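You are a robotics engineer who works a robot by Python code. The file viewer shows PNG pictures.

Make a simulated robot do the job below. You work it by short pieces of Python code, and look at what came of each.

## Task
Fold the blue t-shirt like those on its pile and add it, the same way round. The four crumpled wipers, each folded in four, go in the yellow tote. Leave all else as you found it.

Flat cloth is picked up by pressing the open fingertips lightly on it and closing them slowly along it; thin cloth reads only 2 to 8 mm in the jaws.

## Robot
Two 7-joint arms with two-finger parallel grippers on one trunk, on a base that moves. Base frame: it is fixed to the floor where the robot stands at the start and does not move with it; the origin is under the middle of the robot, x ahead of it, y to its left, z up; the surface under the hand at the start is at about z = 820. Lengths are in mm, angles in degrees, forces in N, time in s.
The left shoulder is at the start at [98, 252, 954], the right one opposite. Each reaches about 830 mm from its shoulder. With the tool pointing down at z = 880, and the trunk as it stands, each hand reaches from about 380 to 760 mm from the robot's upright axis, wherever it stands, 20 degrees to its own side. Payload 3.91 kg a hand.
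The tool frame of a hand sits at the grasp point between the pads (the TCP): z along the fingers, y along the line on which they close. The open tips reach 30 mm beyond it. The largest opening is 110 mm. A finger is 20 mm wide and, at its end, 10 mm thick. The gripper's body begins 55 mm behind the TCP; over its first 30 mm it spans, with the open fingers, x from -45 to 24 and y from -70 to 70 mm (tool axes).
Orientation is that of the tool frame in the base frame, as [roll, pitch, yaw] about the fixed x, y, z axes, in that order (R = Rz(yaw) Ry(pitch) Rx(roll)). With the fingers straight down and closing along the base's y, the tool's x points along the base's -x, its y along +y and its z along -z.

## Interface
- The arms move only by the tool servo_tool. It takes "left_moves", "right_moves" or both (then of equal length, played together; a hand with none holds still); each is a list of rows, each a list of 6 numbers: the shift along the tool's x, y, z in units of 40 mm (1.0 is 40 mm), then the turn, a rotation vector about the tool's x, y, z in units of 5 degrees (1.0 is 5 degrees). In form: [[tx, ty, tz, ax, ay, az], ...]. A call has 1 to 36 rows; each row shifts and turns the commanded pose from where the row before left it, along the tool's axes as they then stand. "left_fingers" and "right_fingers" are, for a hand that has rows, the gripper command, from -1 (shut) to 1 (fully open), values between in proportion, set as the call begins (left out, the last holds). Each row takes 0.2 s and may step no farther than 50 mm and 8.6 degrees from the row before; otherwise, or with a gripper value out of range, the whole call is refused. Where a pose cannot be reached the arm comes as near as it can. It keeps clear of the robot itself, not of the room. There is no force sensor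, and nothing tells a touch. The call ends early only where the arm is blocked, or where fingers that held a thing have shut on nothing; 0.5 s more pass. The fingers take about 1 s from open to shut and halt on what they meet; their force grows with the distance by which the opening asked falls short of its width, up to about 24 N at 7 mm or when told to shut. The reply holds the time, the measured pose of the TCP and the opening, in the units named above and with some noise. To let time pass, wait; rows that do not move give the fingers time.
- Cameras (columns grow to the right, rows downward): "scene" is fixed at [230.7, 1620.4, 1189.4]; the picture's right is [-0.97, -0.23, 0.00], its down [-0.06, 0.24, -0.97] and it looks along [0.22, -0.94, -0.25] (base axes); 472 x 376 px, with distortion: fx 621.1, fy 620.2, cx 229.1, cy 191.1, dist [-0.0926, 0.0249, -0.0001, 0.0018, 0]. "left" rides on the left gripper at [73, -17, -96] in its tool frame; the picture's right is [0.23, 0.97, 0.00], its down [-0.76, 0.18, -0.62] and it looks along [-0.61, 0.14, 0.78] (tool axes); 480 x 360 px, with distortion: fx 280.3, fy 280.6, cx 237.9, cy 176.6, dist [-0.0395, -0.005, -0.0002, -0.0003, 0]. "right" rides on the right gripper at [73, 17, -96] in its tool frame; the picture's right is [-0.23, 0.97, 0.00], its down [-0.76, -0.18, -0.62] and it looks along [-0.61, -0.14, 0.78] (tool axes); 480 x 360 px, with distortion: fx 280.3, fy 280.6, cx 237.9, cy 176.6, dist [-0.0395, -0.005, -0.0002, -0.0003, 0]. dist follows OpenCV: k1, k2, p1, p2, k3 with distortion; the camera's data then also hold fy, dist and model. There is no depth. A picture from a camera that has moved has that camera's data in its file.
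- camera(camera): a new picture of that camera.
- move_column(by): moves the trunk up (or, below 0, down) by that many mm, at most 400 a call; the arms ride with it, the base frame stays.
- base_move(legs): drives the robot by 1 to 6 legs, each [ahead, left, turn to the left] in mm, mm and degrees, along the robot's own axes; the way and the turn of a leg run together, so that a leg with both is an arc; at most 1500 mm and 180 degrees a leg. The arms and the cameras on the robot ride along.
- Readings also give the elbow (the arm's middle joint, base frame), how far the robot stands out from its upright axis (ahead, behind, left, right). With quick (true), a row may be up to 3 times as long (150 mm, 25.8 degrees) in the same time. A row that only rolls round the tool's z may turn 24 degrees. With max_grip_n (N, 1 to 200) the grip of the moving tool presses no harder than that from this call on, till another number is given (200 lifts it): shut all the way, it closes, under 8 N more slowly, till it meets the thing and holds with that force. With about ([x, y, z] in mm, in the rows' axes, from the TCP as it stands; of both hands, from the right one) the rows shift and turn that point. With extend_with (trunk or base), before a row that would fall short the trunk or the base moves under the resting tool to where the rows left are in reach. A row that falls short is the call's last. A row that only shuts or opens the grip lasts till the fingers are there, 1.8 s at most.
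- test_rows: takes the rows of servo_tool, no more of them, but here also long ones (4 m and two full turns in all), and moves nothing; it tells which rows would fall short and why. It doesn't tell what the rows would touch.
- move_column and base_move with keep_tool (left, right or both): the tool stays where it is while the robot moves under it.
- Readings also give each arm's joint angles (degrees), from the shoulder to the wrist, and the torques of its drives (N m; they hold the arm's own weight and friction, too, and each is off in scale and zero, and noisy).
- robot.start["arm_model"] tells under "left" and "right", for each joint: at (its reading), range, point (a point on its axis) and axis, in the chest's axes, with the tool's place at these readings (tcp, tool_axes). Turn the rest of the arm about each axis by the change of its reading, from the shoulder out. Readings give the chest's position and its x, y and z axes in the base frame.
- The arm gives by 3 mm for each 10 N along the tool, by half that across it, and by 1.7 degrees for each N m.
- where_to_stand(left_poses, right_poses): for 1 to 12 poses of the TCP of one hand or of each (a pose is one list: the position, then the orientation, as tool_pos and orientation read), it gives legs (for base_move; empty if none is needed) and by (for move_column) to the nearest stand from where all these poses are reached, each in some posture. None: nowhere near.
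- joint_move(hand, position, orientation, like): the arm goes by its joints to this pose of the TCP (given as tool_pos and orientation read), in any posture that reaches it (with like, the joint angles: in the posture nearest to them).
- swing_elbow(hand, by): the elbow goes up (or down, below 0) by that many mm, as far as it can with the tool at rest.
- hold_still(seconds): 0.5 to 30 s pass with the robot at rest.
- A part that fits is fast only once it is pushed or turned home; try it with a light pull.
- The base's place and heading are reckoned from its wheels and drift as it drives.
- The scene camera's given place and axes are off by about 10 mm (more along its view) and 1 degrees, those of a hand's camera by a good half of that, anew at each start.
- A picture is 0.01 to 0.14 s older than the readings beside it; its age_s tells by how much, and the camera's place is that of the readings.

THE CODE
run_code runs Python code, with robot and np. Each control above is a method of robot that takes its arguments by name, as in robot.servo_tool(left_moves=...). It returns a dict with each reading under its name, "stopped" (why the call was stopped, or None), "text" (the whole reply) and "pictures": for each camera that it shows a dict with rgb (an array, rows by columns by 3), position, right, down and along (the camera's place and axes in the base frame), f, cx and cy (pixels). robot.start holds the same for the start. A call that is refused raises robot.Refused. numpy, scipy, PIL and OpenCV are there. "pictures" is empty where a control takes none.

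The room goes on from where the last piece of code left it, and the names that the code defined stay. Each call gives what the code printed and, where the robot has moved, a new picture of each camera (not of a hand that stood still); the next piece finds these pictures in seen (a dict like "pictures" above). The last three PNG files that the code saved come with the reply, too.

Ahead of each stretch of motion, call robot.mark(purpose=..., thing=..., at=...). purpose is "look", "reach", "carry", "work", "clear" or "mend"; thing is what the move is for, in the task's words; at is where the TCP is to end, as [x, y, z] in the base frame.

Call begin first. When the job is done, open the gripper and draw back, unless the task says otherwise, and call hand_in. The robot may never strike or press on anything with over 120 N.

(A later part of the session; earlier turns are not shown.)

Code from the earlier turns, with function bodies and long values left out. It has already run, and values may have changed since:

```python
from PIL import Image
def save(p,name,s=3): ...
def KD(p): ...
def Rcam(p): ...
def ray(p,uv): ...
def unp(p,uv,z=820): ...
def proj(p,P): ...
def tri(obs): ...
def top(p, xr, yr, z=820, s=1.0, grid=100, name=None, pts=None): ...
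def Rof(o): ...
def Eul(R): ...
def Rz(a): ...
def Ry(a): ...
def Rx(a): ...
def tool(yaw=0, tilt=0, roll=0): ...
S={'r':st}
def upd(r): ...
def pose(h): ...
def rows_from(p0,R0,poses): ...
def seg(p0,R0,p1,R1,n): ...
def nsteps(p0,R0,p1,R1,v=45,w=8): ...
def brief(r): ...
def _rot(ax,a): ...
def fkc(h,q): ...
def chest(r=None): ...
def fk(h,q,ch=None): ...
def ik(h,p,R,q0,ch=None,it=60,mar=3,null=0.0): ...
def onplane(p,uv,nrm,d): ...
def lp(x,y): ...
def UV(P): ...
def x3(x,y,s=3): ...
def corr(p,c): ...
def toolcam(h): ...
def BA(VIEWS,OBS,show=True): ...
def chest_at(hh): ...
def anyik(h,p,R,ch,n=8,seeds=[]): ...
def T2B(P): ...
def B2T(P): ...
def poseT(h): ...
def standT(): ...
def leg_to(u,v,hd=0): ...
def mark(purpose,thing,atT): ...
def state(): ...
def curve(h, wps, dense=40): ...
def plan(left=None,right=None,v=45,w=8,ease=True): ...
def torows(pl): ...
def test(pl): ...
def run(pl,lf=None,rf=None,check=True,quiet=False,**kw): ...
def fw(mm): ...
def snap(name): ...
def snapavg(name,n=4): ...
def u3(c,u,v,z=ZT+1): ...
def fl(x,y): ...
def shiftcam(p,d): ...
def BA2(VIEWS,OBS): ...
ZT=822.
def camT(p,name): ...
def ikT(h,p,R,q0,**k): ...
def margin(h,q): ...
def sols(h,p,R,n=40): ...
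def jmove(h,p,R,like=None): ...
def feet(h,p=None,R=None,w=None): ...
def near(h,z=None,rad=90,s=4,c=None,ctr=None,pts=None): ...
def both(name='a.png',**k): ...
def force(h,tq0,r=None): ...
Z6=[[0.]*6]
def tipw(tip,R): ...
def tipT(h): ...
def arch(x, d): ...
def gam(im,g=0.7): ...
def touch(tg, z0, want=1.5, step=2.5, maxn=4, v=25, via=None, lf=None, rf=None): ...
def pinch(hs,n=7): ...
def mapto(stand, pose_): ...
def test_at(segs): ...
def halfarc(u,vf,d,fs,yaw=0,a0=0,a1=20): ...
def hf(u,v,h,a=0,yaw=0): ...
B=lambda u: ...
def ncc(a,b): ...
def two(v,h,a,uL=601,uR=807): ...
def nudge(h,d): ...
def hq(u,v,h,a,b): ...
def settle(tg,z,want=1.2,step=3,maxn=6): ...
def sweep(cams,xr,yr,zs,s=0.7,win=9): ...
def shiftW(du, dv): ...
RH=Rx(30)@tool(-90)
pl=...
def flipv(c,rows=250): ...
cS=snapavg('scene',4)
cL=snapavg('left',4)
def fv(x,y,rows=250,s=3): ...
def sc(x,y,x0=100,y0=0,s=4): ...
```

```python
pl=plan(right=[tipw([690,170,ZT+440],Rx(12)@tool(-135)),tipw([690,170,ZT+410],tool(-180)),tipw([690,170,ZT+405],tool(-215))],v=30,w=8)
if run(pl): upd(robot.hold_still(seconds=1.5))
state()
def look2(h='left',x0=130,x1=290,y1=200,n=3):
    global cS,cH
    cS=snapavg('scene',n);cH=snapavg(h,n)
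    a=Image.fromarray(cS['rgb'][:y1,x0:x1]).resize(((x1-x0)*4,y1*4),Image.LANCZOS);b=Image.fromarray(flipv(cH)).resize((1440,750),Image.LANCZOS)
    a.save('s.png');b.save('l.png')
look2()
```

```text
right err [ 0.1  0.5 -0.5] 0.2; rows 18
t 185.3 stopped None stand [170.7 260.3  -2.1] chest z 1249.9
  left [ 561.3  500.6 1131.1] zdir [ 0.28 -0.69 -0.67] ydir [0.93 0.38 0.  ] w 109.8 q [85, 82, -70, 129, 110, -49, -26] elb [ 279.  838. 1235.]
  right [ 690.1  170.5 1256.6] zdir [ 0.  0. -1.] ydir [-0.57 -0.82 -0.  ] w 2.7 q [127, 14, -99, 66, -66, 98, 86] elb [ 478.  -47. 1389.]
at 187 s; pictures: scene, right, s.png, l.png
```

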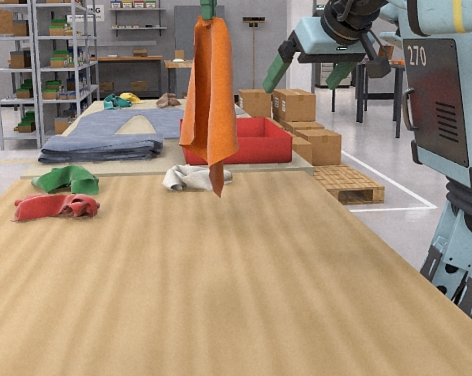

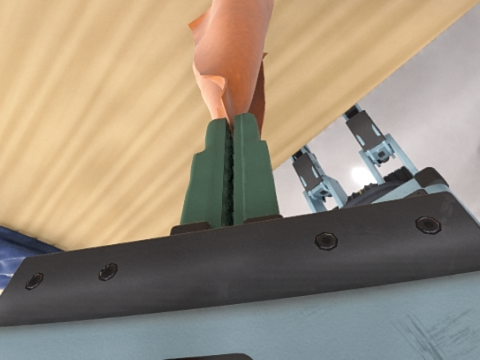

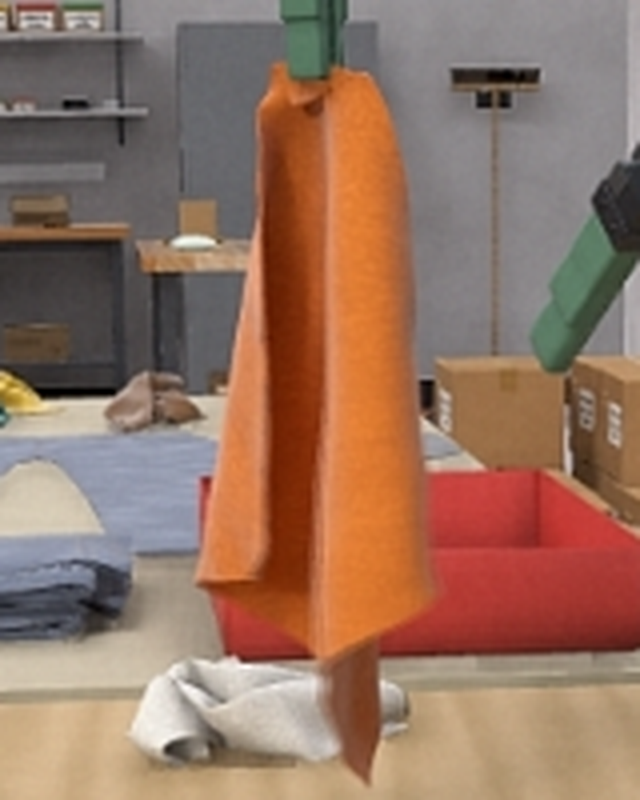

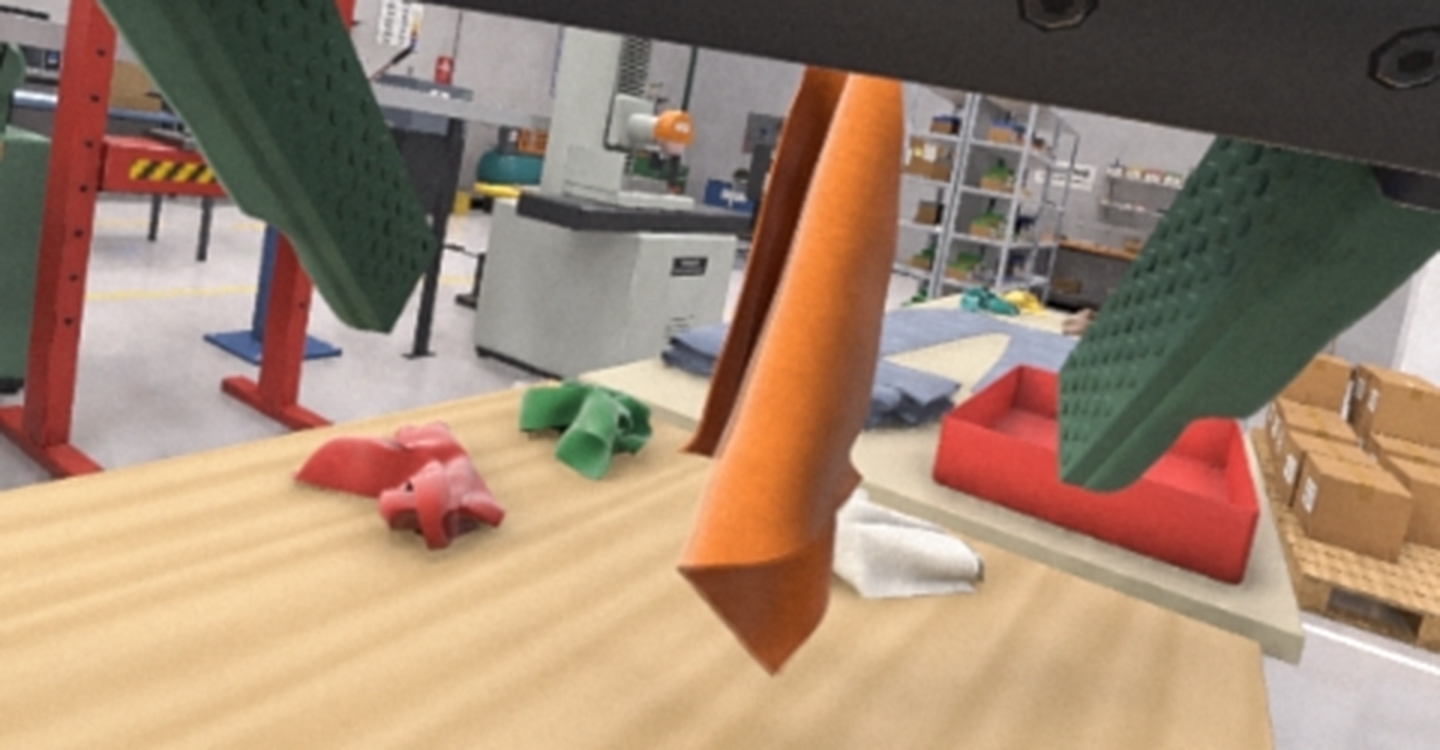

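```python
cR=snapavg('right',3)
def T3(a,b,x0=130):
    P,e=tri([(cS,sc(*a,x0=x0)),(cH,fv(*b))]);print(a,b,P.round(0),e,'dist',np.linalg.norm(P-tipT('right')).round(0),'in right cam',proj(cR,P).round(0));return P
for a,b in (((370,785),(775,675)),((322,660),(680,568)),((265,575),(680,452)),((197,583),(680,452)),((437,597),(862,478)),((437,597),(833,530))): T3(a,b)
save(cR['rgb'][:160,150:320],'r.png',6);save(flipv(cH)[100:240,200:320],'l.png',7);save(cS['rgb'][110:205,170:250],'s.png',10)
```

```text
(370, 785) (775, 675) [667. 166. 859.] [array([0.2, 0.3]), array([0.1, 0.5])] dist 369.0 in right cam [[249.  24.]]
(322, 660) (680, 568) [698. 247. 942.] [array([0.7, 1.1]), array([0.3, 1.7])] dist 295.0 in right cam [[196.  65.]]
(265, 575) (680, 452) [725. 218. 983.] [array([-0.2, -0.4]), array([-0. , -0.5])] dist 250.0 in right cam [[189.  43.]]
(197, 583) (680, 452) [756. 168. 967.] [array([0.8, 1.9]), array([0.2, 2.4])] dist 268.0 in right cam [[196. -12.]]
(437, 597) (862, 478) [637. 163. 973.] [array([-2.7, -5.9]), array([-0.9, -8.7])] dist 260.0 in right cam [[270.  56.]]
(437, 597) (833, 530) [637. 203. 968.] [array([-0.4, -0.7]), array([-0.2, -1.1])] dist 266.0 in right cam [[248.  77.]]
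at 187 s; pictures: r.png, l.png, s.png
```

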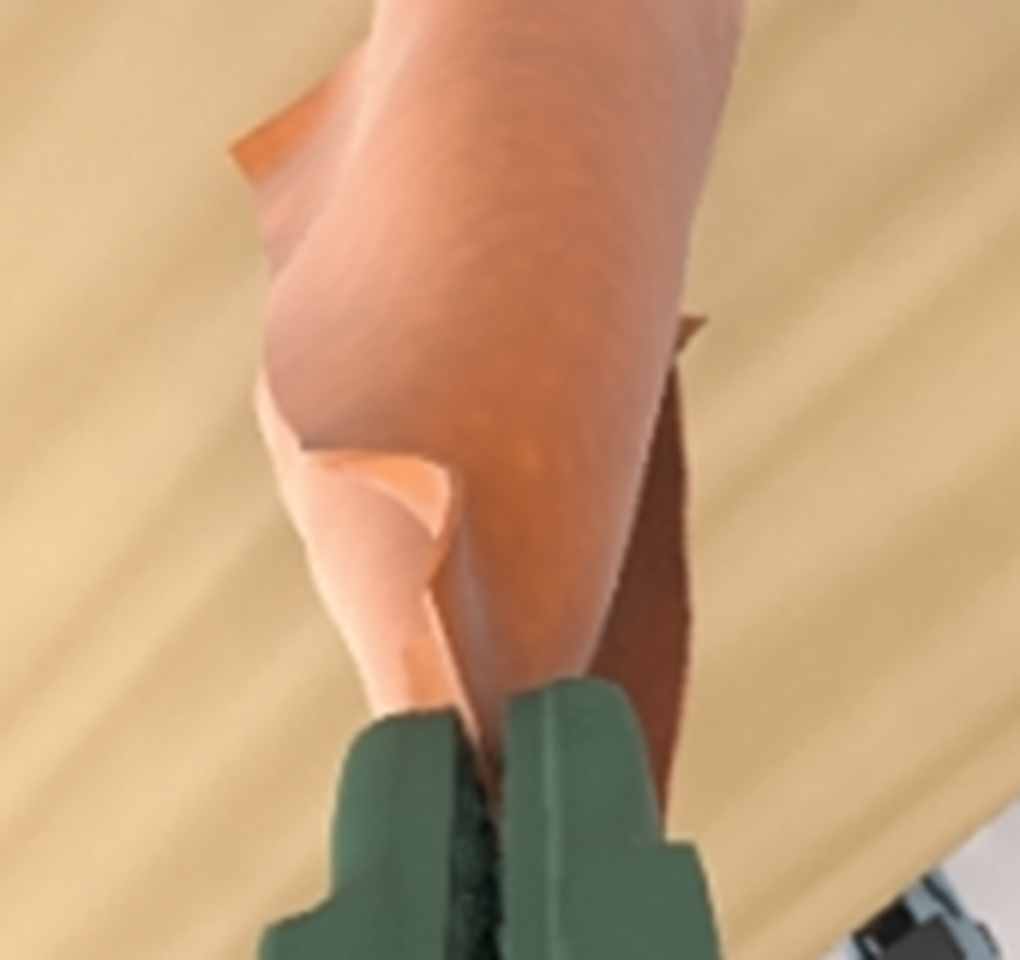

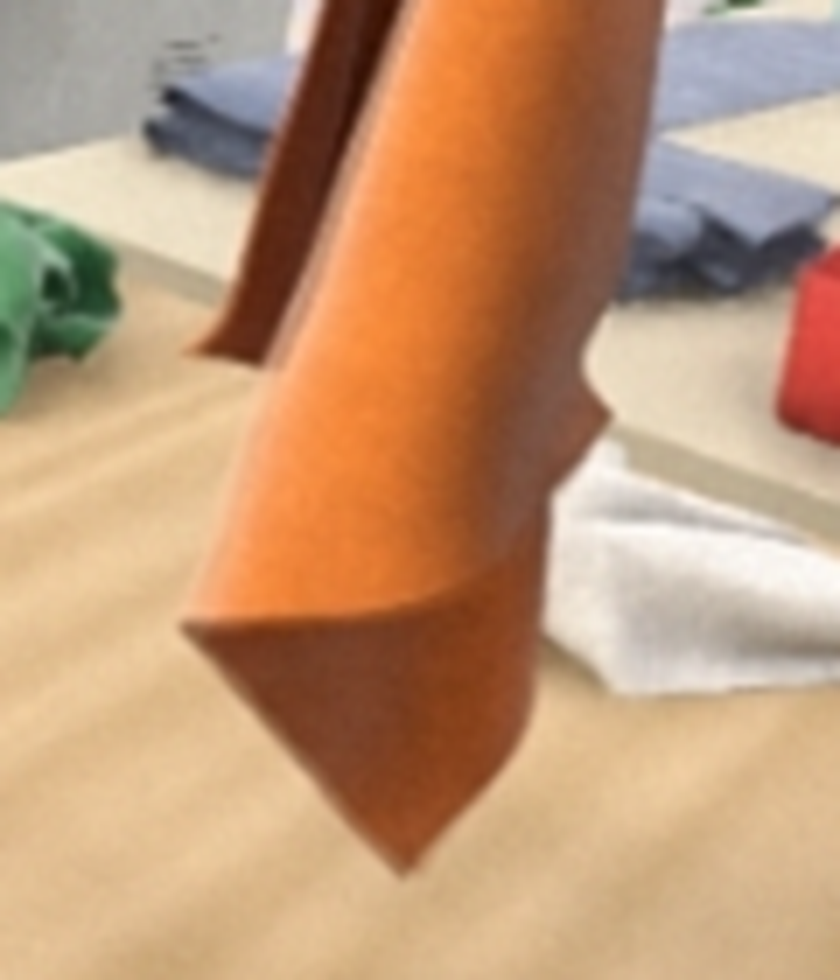

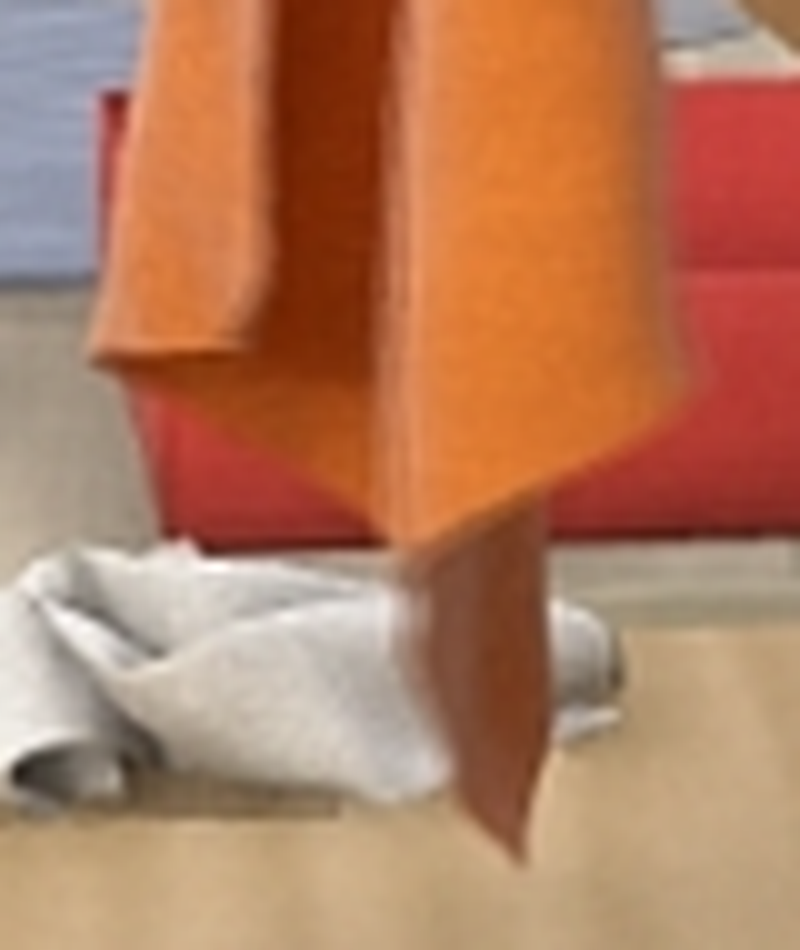

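```python
P,e=tri([(cS,sc(248,348,170,110,10)),(cH,fv(680,452)),(cR,sc(230,150,150,0,6))]);print(P,e)
P2_,e=tri([(cH,fv(862,478)),(cR,sc(707,318,150,0,6))]);print(P2_,e)
RG=tool(-86,88);d=RG[:,2]
pre=P+np.array([0,0,15])-d*45
mark('reach','the orange wiper',P+np.array([0,0,15])-d*8)
pl=plan(left=[tipw(pre-d*110+[-20,0,40],tool(-80,72)),tipw(pre,RG)],v=[45,28])
run(pl,lf=fw(44));state()
cL=snapavg('left',2);cR=snapavg('right',2)
save(cL['rgb'][:250],'l.png',3);save(cR['rgb'][:160,100:320],'r.png',5);print(proj(cL,P),proj(cR,P))
```

```text
[733.00299557 203.97406326 978.14660919] [array([-3. ,  0.1]), array([-0.3, -0. ]), array([3.4, 3.8])]
[643.56100819 159.85391827 984.34091476] [array([0.9, 0. ]), array([1.1, 0.5])]
left err [-0.9 -1.1 -0.6] 0.6; rows 10
t 189.7 stopped None stand [170.7 260.3  -2.1] chest z 1249.9
  left [726.8 277.7 995.2] zdir [ 0.07 -1.   -0.03] ydir [ 1.    0.07 -0.01] w 44.4 q [59, 23, -56, 64, 142, -53, -95] elb [ 447.  613. 1047.]
  right [ 690.   170.6 1256.8] zdir [ 0.  0. -1.] ydir [-0.57 -0.82 -0.  ] w 2.7 q [128, 14, -99, 66, -66, 98, 86] elb [ 478.  -47. 1390.]
[[250.01969392  70.78308761]] [[191.37138649  28.37699077]]
at 190 s; pictures: scene, left, l.png, r.png
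```

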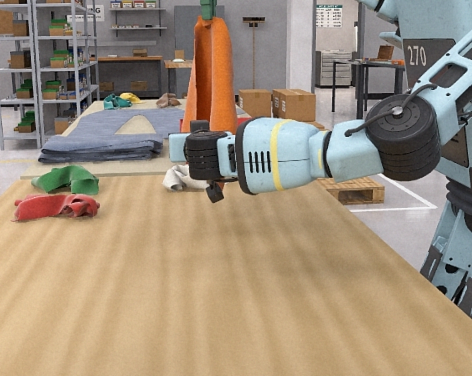

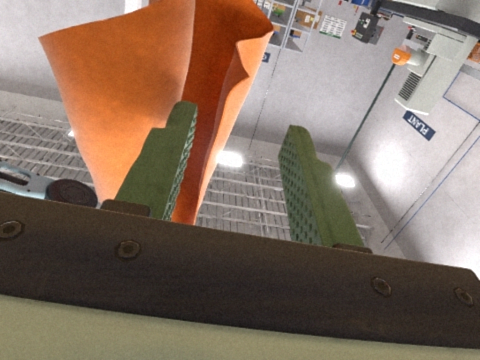

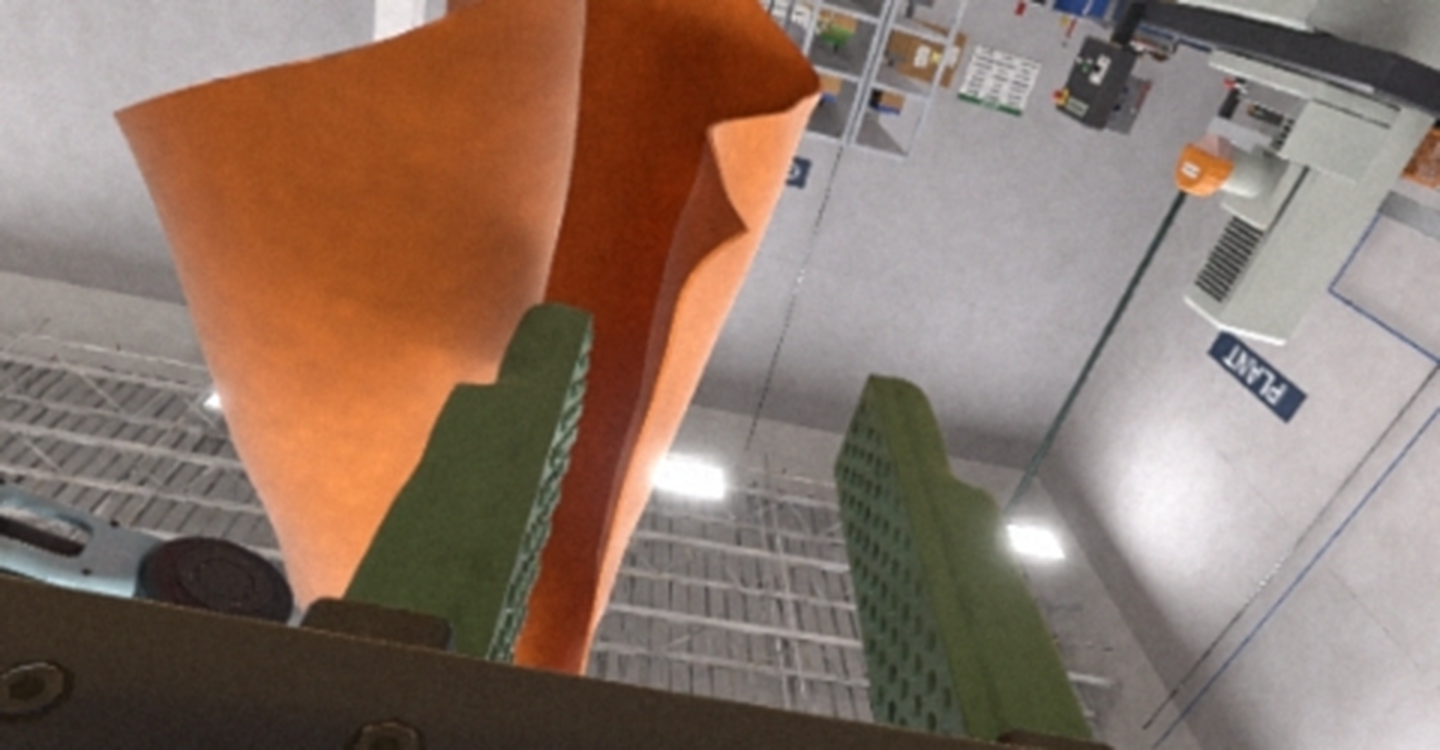

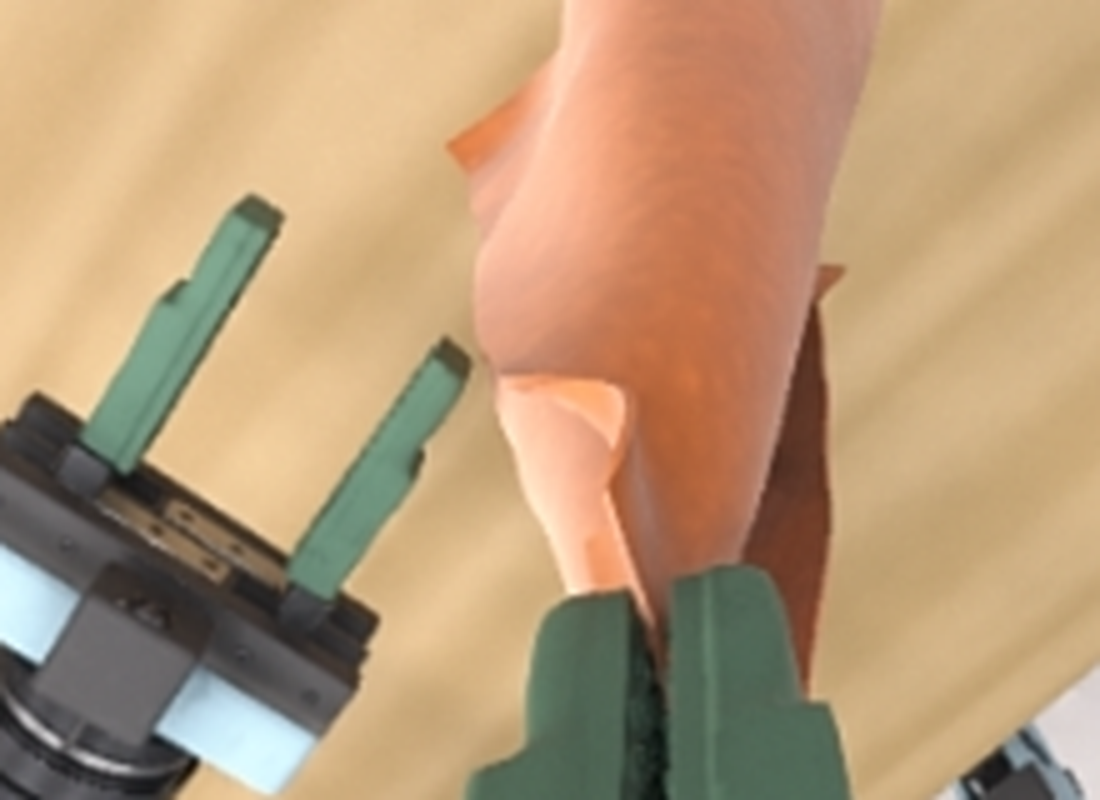

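```python
P,e=tri([(cL,x3(748,232)),(cR,sc(447,147,100,0,5))]);print(P,e)
p,R=poseT('left');print('tips in right cam',proj(cR,[p+R@[0,s*27,30] for s in(-1,1)]),sc(455,352,100,0,5),sc(262,208,100,0,5))
print('in tool',R.T@(P-p))
tgt=P+np.array([-2,0,11])+d*24
run(plan(left=[tipw(tgt,RG)],v=18))
cL=snapavg('left',2);save(cL['rgb'][:250],'l.png',2)
```

```text
[733.9577695  205.53752471 981.43958085] [array([1.3, 0.4]), array([0.6, 0.4])]
tips in right cam [[189.56756384  75.07953684]
 [152.37890573  47.77562591]] (190.6, 70.0) (152.0, 41.2)
in tool [11.64274653  2.45880999 72.79641365]
left err [0.3 0.3 0.1] 0.3; rows 5
at 192 s; pictures: scene, left, l.png
```

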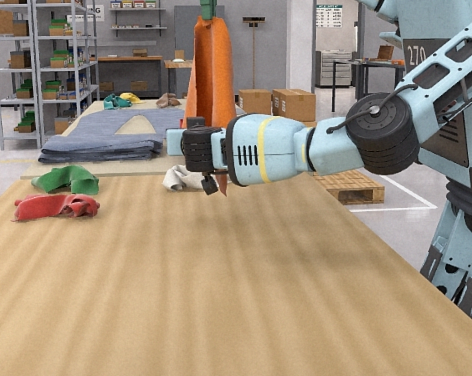

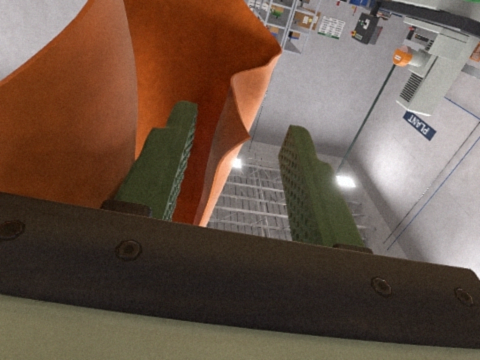

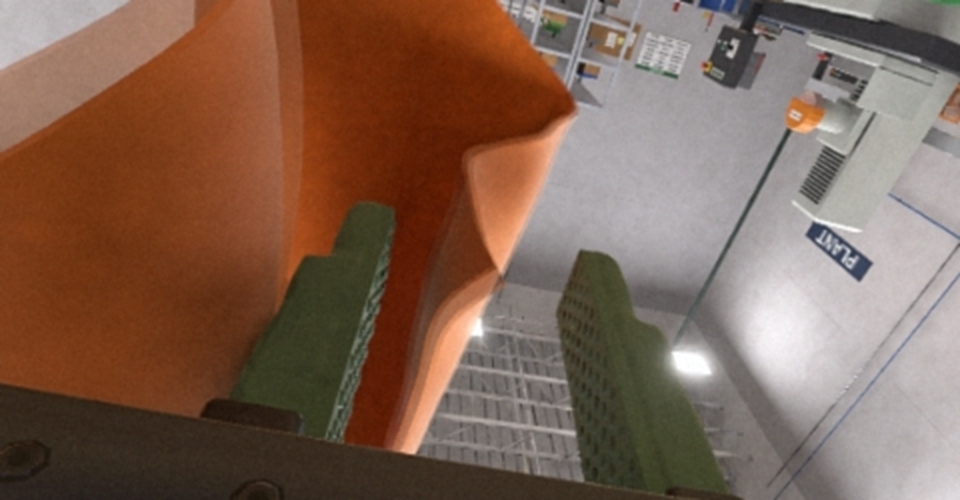

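```python
cL=snap('left');cR=snap('right')
save(cL['rgb'][:250,100:400],'l.png',3);save(cR['rgb'][:160,100:320],'r.png',5)
```

```text
at 196 s; pictures: l.png, r.png
```

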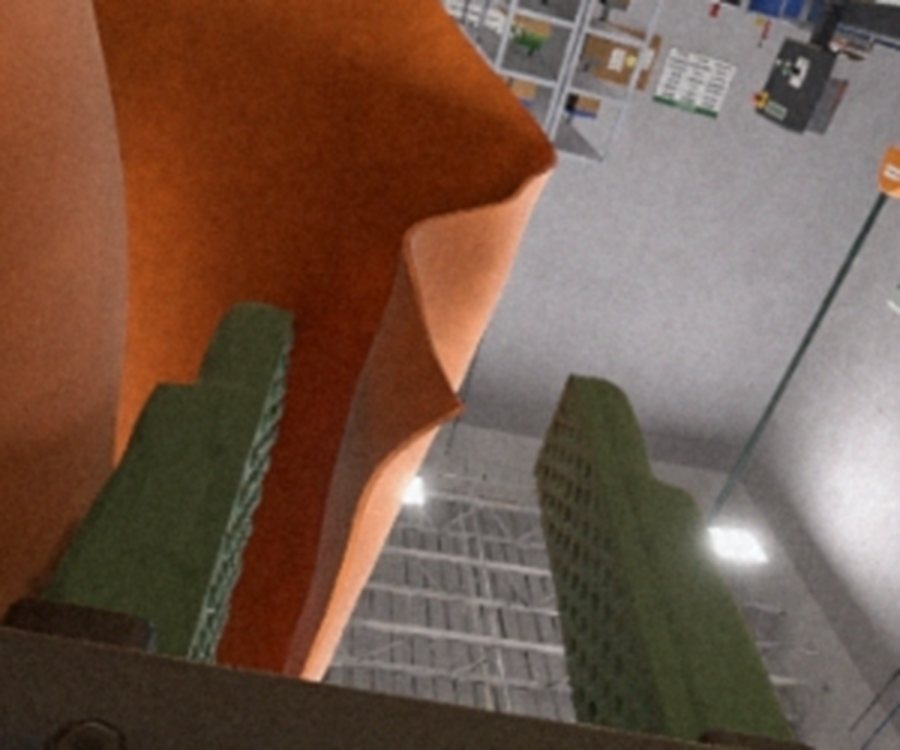

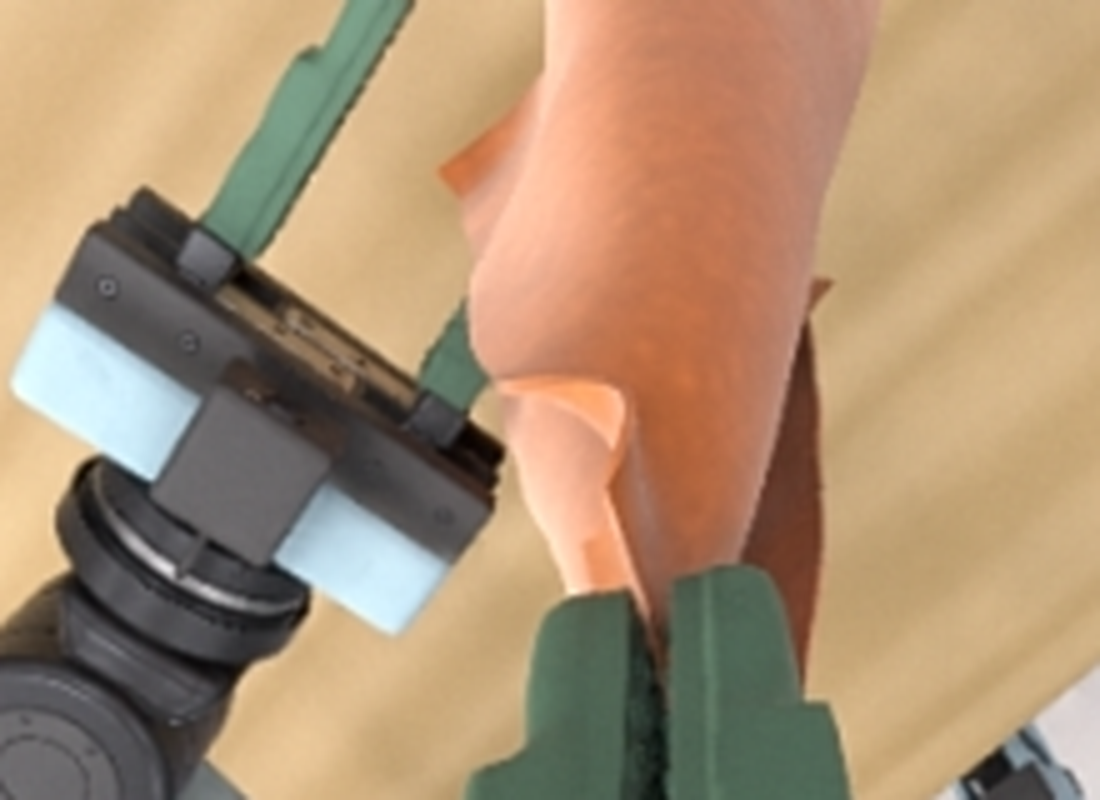

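```python
mark('work','the orange wiper',[760,440,1170])
pinch(['left'],200)
RLh=tool(-90,12);RRh=Rx(15)@tool(-90)
pl=plan(left=[tipw([725,270,1020],tool(-88,70)),tipw([735,370,1080],tool(-90,40)),tipw([750,428,1125],RLh)],right=[tipw([695,175,1215],tool(-175)),tipw([720,185,1175],Rx(6)@tool(-130)),tipw([750,195,1125],RRh)],v=28)
if S['r']['left_grip_width']>0.8 and run(pl): upd(robot.hold_still(seconds=1))
state();cS=snap('scene');save(cS['rgb'][:300,100:330],'s.png',3)
```

```text
pinch {'left': 2.1} None 197.1
left err [ 0.9 -0.2  1.1] 0.3; right err [ 0.6 -0.5  0.3] 0.4; rows 17
t 202.5 stopped None stand [170.7 260.3  -2.1] chest z 1250.4
  left [ 750.7  433.7 1155. ] zdir [-0.   -0.21 -0.98] ydir [ 1.  0. -0.] w 2.1 q [110, 30, -90, 68, 105, -90, -49] elb [ 500.  646. 1296.]
  right [ 750.2  186.7 1154.1] zdir [ 0.    0.25 -0.97] ydir [ 1.   -0.01 -0.  ] w 2.7 q [109, 13, -87, 58, -75, 88, -46] elb [ 506.  -47. 1294.]
at 202 s; pictures: scene, right, left, s.png
```

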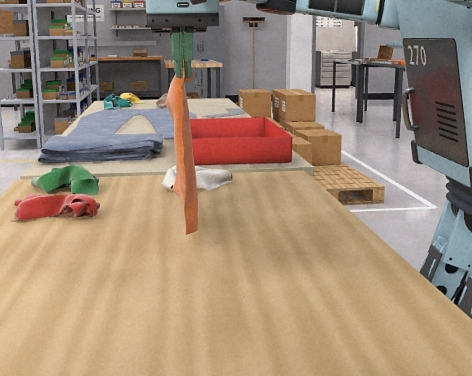

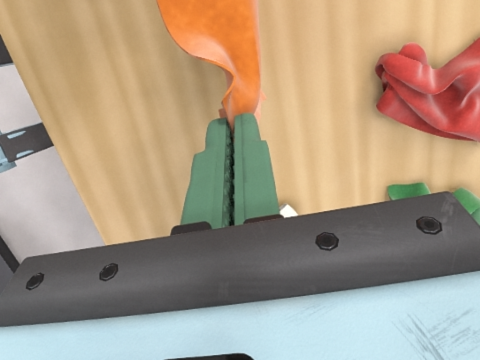

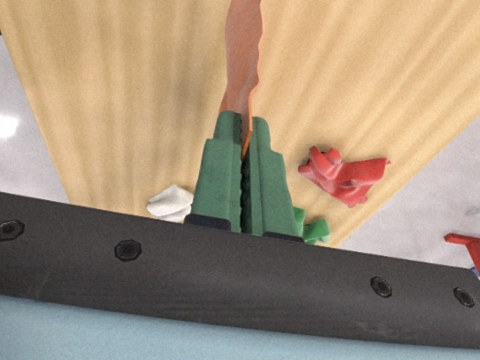

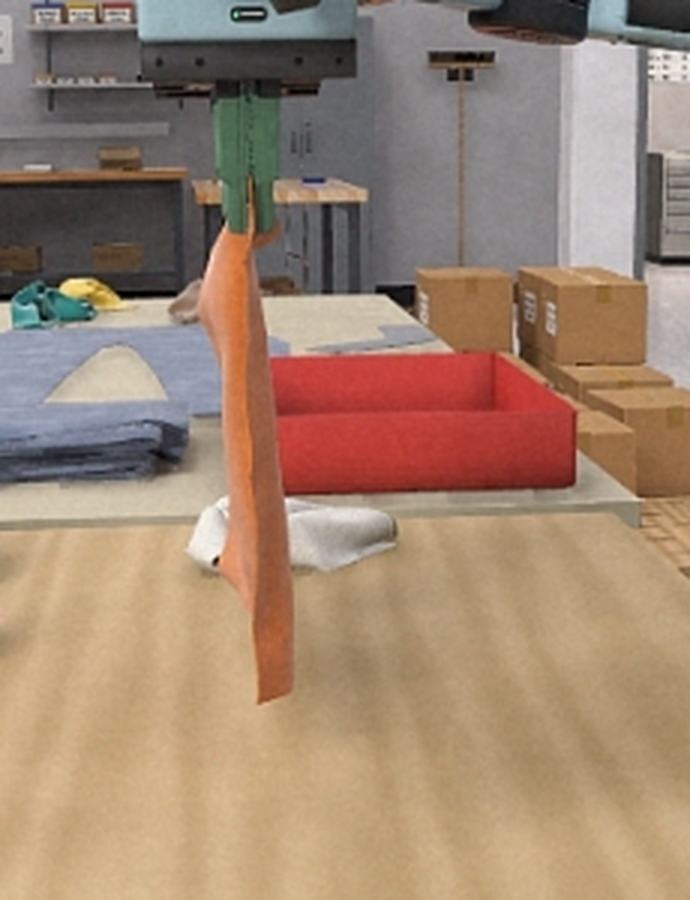

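```python
print(onplane(cS,[(186,235),(172,188)],np.array([0,1.,0]),440).round(0))
def wl(u,h,b=0,vL=428,vR=195): return tipw([u,vL,ZT+h],Ry(-b)@tool(-90,8)),tipw([u,vR,ZT+h],Ry(-b)@Rx(10)@tool(-90))
w=[wl(705,275),wl(650,235,5),wl(580,180,8),wl(510,125,5)]
w2=[wl(560,100,-15),wl(600,62,-30),wl(630,30,-42)]
print(test(plan(left=[x[0] for x in w+w2],right=[x[1] for x in w+w2],v=30)))
pl=plan(left=[x[0] for x in w],right=[x[1] for x in w],v=25)
mark('work','the orange wiper',pl['right'][-1][0])
run(pl);state()
cS=snapavg('scene',2);cL=snapavg('left',2);cR=snapavg('right',2)
Image.fromarray(np.hstack([top(c,(450,800),(120,500),z=ZT+2,s=1.3,grid=50) for c in(cL,cR,cS)])).save('a.png')
```

```text
[[757. 440. 862.]
 [778. 440. 944.]]
right hand would fall short: row 18 (row 18: the arm is stretched; short by 7.0 mm and 2.0 degrees; the last pose is in reach with the trunk moved by -100.0 mm; with extend_with the robot looks for a place from which the rows are in reach)
left err [ 0.1  1.1 -0.4] 0.5; right err [-1.  -1.4  0.4] 0.4; rows 14
t 205.7 stopped None stand [170.7 260.3  -2.1] chest z 1250.0
  left [507.5 433.3 976.2] zdir [ 0.09 -0.14 -0.99] ydir [ 1.   -0.01  0.09] w 2.1 q [97, 53, -103, 133, 73, -71, -7] elb [ 426.  756. 1223.]
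  right [506.4 188.3 976.8] zdir [ 0.09  0.18 -0.98] ydir [1.   0.   0.09] w 2.7 q [97, 32, -102, 125, -107, 70, 3] elb [ 474. -148. 1220.]
at 206 s; pictures: scene, right, left, a.png
```

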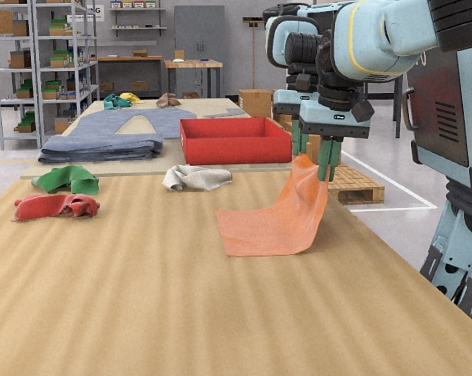

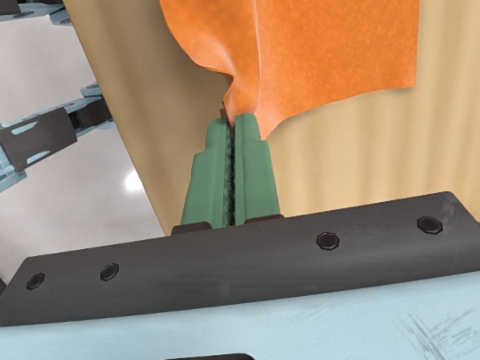

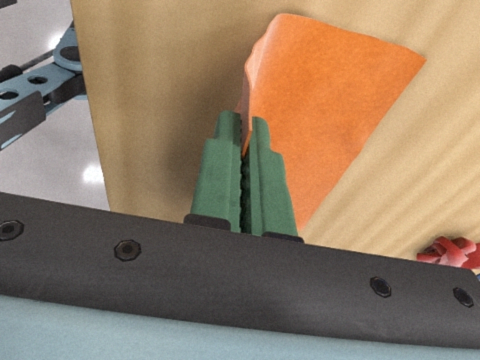

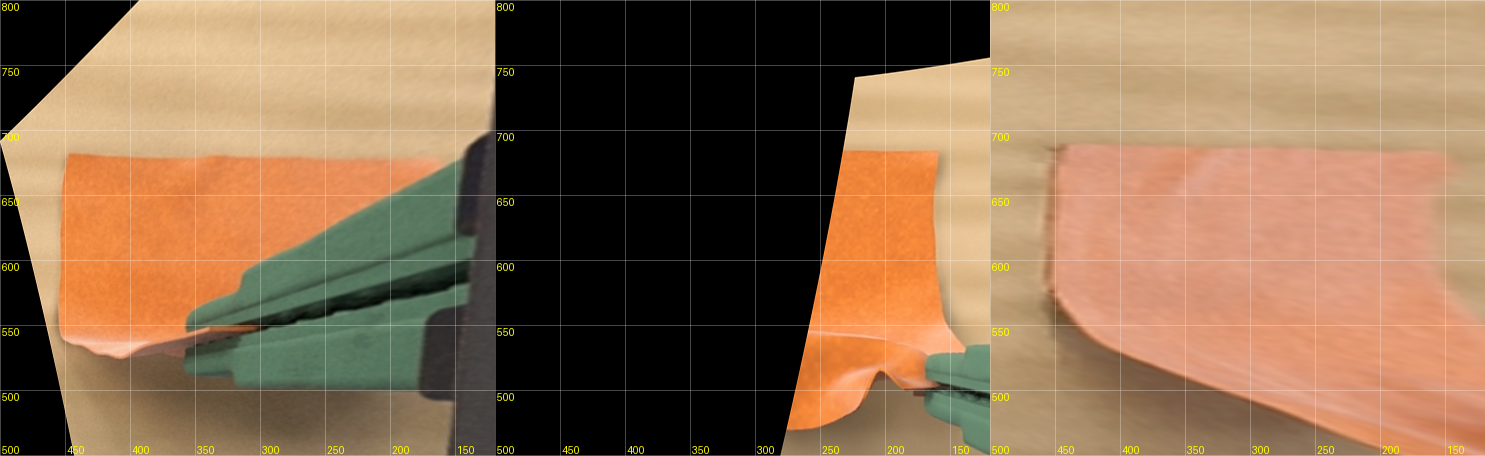

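```python
def wl(u,h,bL=0,bR=None,vL=433,vR=191):
    bR=bL if bR is None else bR
    return tipw([u,vL,ZT+h],Ry(-bL)@tool(-90,5)),tipw([u,vR,ZT+h],Ry(-bR)@Rx(6)@tool(-90))
w=[wl(555,112,-8,-6),wl(610,75,-20,-14),wl(650,26,-30,-20)]
pl=plan(left=[x[0] for x in w],right=[x[1] for x in w],v=20)
run(pl);state()
cS=snapavg('scene',2);cL=snapavg('left',2);cR=snapavg('right',2)
save(cS['rgb'][170:290,170:350],'s.png',6)
```

```text
left err [ 0.4  0.9 -0.3] 0.3; right err [-0.2 -0.2 -0.5] 0.2; rows 11
t 208.9 stopped None stand [170.6 260.3  -2.1] chest z 1249.7
  left [665.4 436.5 873.6] zdir [-0.5  -0.09 -0.86] ydir [ 0.87  0.   -0.5 ] w 2.1 q [85, 20, -100, 51, 108, -91, -58] elb [ 508.  590. 1151.]
  right [660.  187.6 875.5] zdir [-0.34  0.1  -0.93] ydir [ 0.94 -0.   -0.35] w 2.7 q [86, 9, -99, 54, -77, 82, -47] elb [ 501.  -19. 1152.]
at 209 s; pictures: scene, right, left, s.png
```

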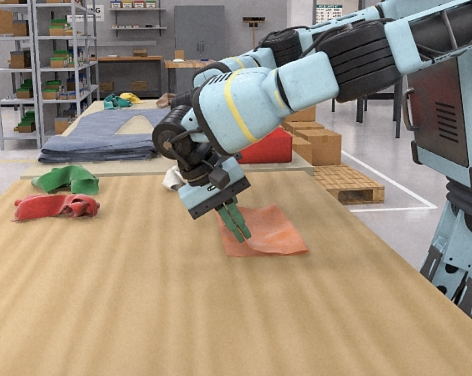

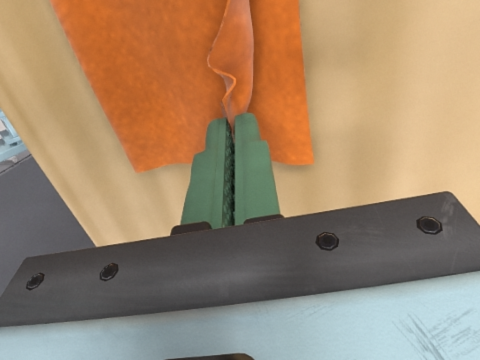

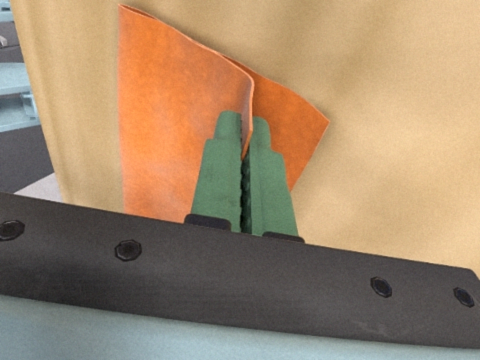

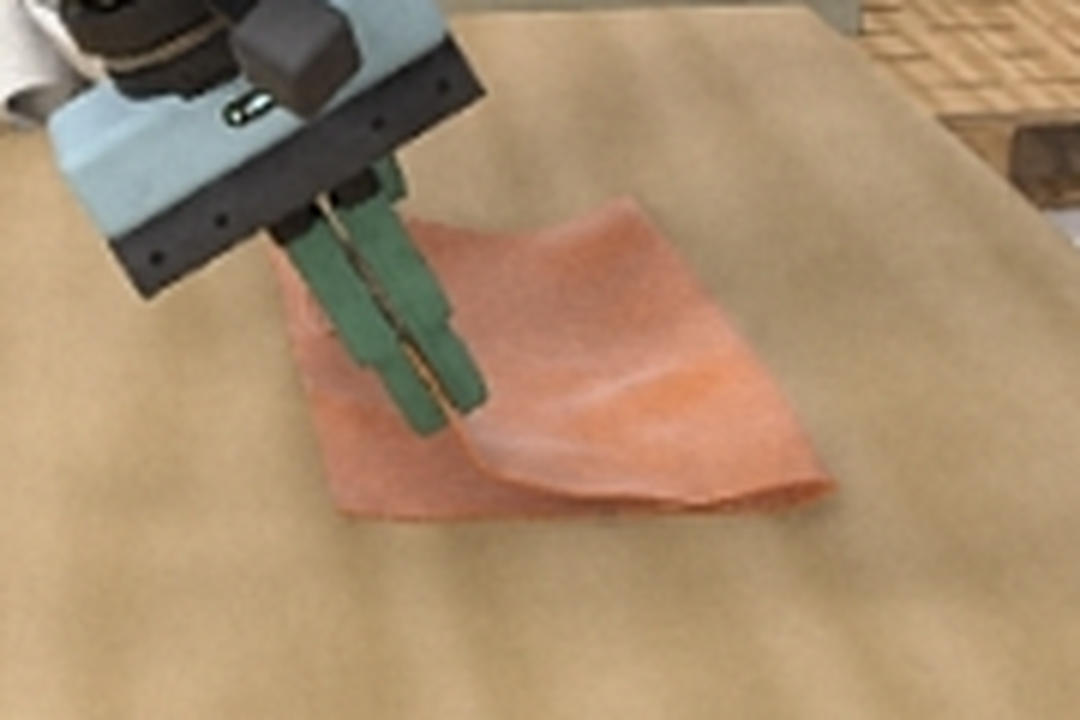

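```python
print(unp(cS,[sc(836,490,170,170,6),sc(338,513,170,170,6)],ZT+3).round(0),unp(cL,[(120,4),(330,121)],ZT+3).round(0),unp(cR,[(134,171),(314,165)],ZT+3).round(0))
w=[wl(640,38,-30,-20),wl(634,20,-30,-20)]
run(plan(left=[x[0] for x in w],right=[x[1] for x in w],v=12))
mark('clear','the orange wiper',[620,300,1000])
upd(robot.servo_tool(left_moves=Z6,right_moves=Z6,left_fingers=fw(24),right_fingers=fw(26)))
w=[wl(660,20,-22,-10),wl(700,22,-10,0),wl(695,60,0,0)]
pl=plan(left=[x[0] for x in w]+[hf(590,400,200,0,-40)],right=[x[1] for x in w]+[hf(570,200,200,0,-30)],v=[18,20,30,45])
run(pl);state()
cS=snapavg('scene',2);cL=snapavg('left',2);cR=snapavg('right',2)
Image.fromarray(np.hstack([top(c,(480,760),(120,500),z=ZT+4,s=1.3,grid=50) for c in(cL,cR,cS)])).save('a.png')
save(cS['rgb'][170:290,170:350],'s.png',6)
```

```text
[[545. 445. 825.]
 [690. 447. 825.]] [[539. 457. 825.]
 [684. 450. 825.]] [[537. 149. 825.]
 [685. 156. 825.]]
left err [-0.3  0.6  0.9] 0.3; right err [0.3 0.4 0.6] 0.2; rows 5
left err [-0.6  0.8 -0.1] 0.4; right err [-0.6 -0.7 -0.6] 0.2; rows 14
t 214.5 stopped None stand [170.7 260.3  -2.1] chest z 1250.0
  left [ 589.4  400.8 1051.9] zdir [ 0. -0. -1.] ydir [0.65 0.76 0.  ] w 24.0 q [108, 38, -99, 112, 93, -83, 35] elb [ 480.  688. 1276.]
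  right [ 569.4  199.3 1051.4] zdir [ 0. -0. -1.] ydir [0.5  0.87 0.  ] w 25.8 q [108, 22, -98, 107, -86, 83, -68] elb [ 496.  -99. 1279.]
at 214 s; pictures: scene, right, left, a.png, s.png
```

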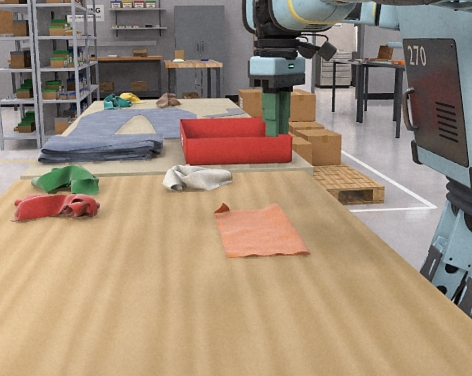

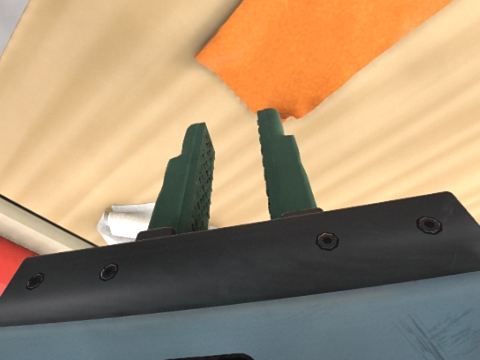

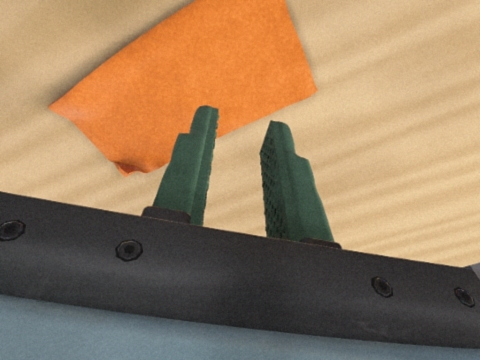

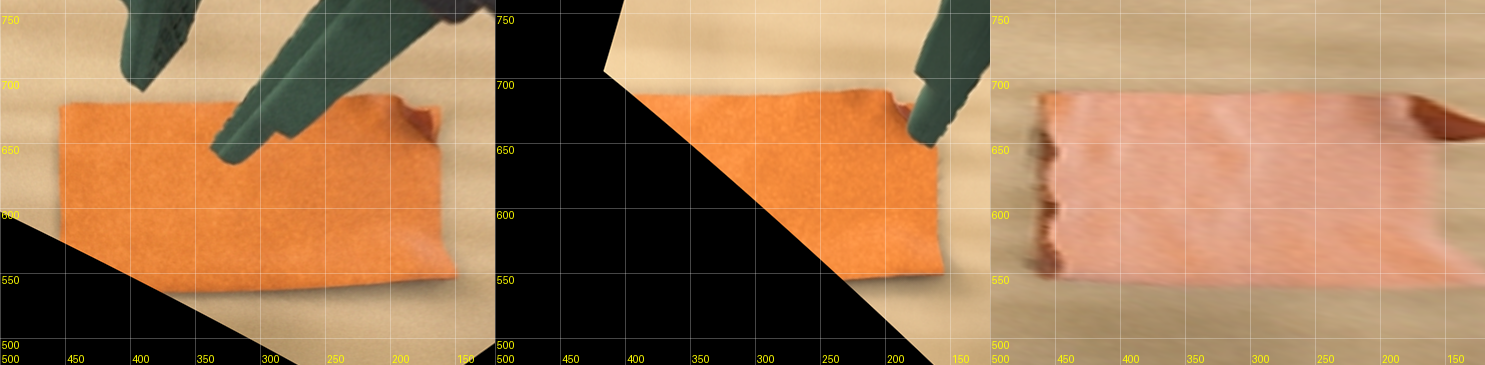

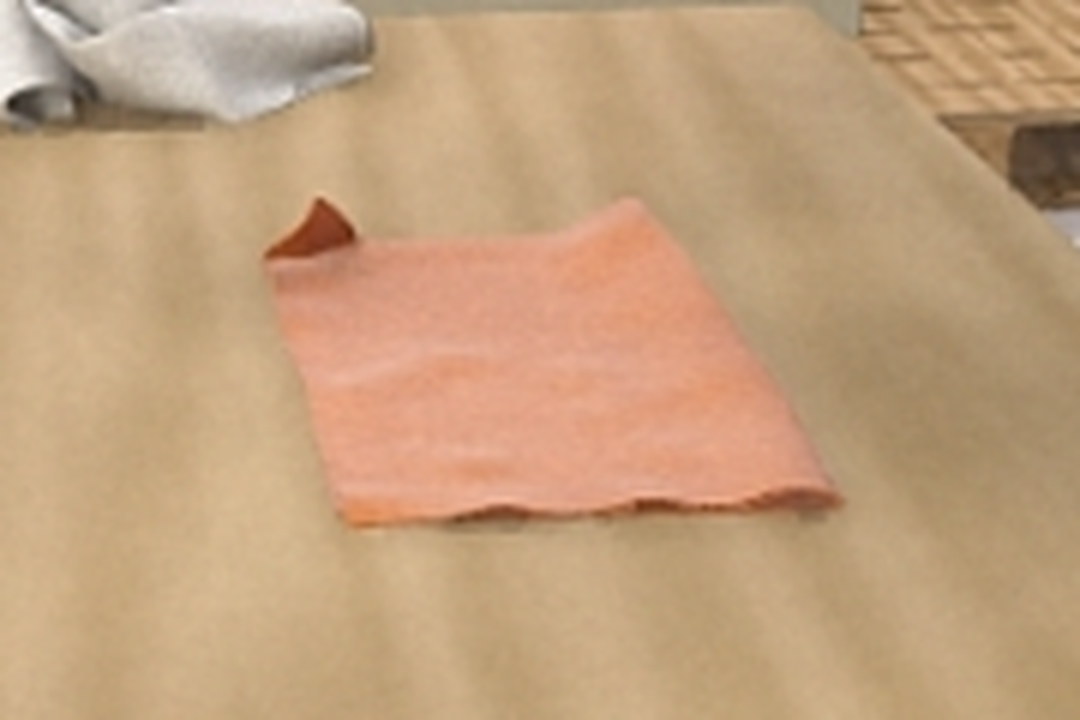

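```python
g=np.array([610,307.])
mark('reach','the orange wiper',[*g,855])
pl=plan(left=[hf(*g,110),hf(*g,25)],right=[hf(600,80,230,0,-15),hf(620,20,260,0,0)],v=[45,30]);run(pl,lf=fw(50),rf=1)
z=settle({'left':(g,tool(0))},{'left':821.5},want=2)
mark('work','the orange wiper',[*g,1040]);pinch(['left']);pinch(['left'],200)
run(plan(left=[hf(*g,40),hf(*g,190)],v=[15,25]));upd(robot.hold_still(seconds=0.6));state()
cS=snap('scene');save(cS['rgb'][80:260,170:350],'s.png',5)
```

```text
left err [ 0.3 -0.2 -1.1] 0.4; right err [-0.2 -0.1 -1. ] 0.4; rows 9
give {'left': 1.0} tip z {'left': 822.5}
give {'left': 3.4} tip z {'left': 821.9}
pinch {'left': 13.2} None 222.1
pinch {'left': 9.0} None 223.2
left err [ 1.3 -0.5 -3.3] 0.4; rows 10
t 226.5 stopped None stand [170.7 260.3  -2.1] chest z 1250.3
  left [ 611.3  306.7 1038.3] zdir [-0.    0.01 -1.  ] ydir [0.   1.   0.01] w 3.9 q [106, 21, -100, 98, 94, -82, 78] elb [ 519.  597. 1270.]
  right [ 620.    19.7 1111.1] zdir [-0.    0.01 -1.  ] ydir [0.   1.   0.01] w 109.8 q [112, 46, -95, 104, -82, 91, -125] elb [ 421. -217. 1293.]
at 227 s; pictures: scene, right, left, s.png
```

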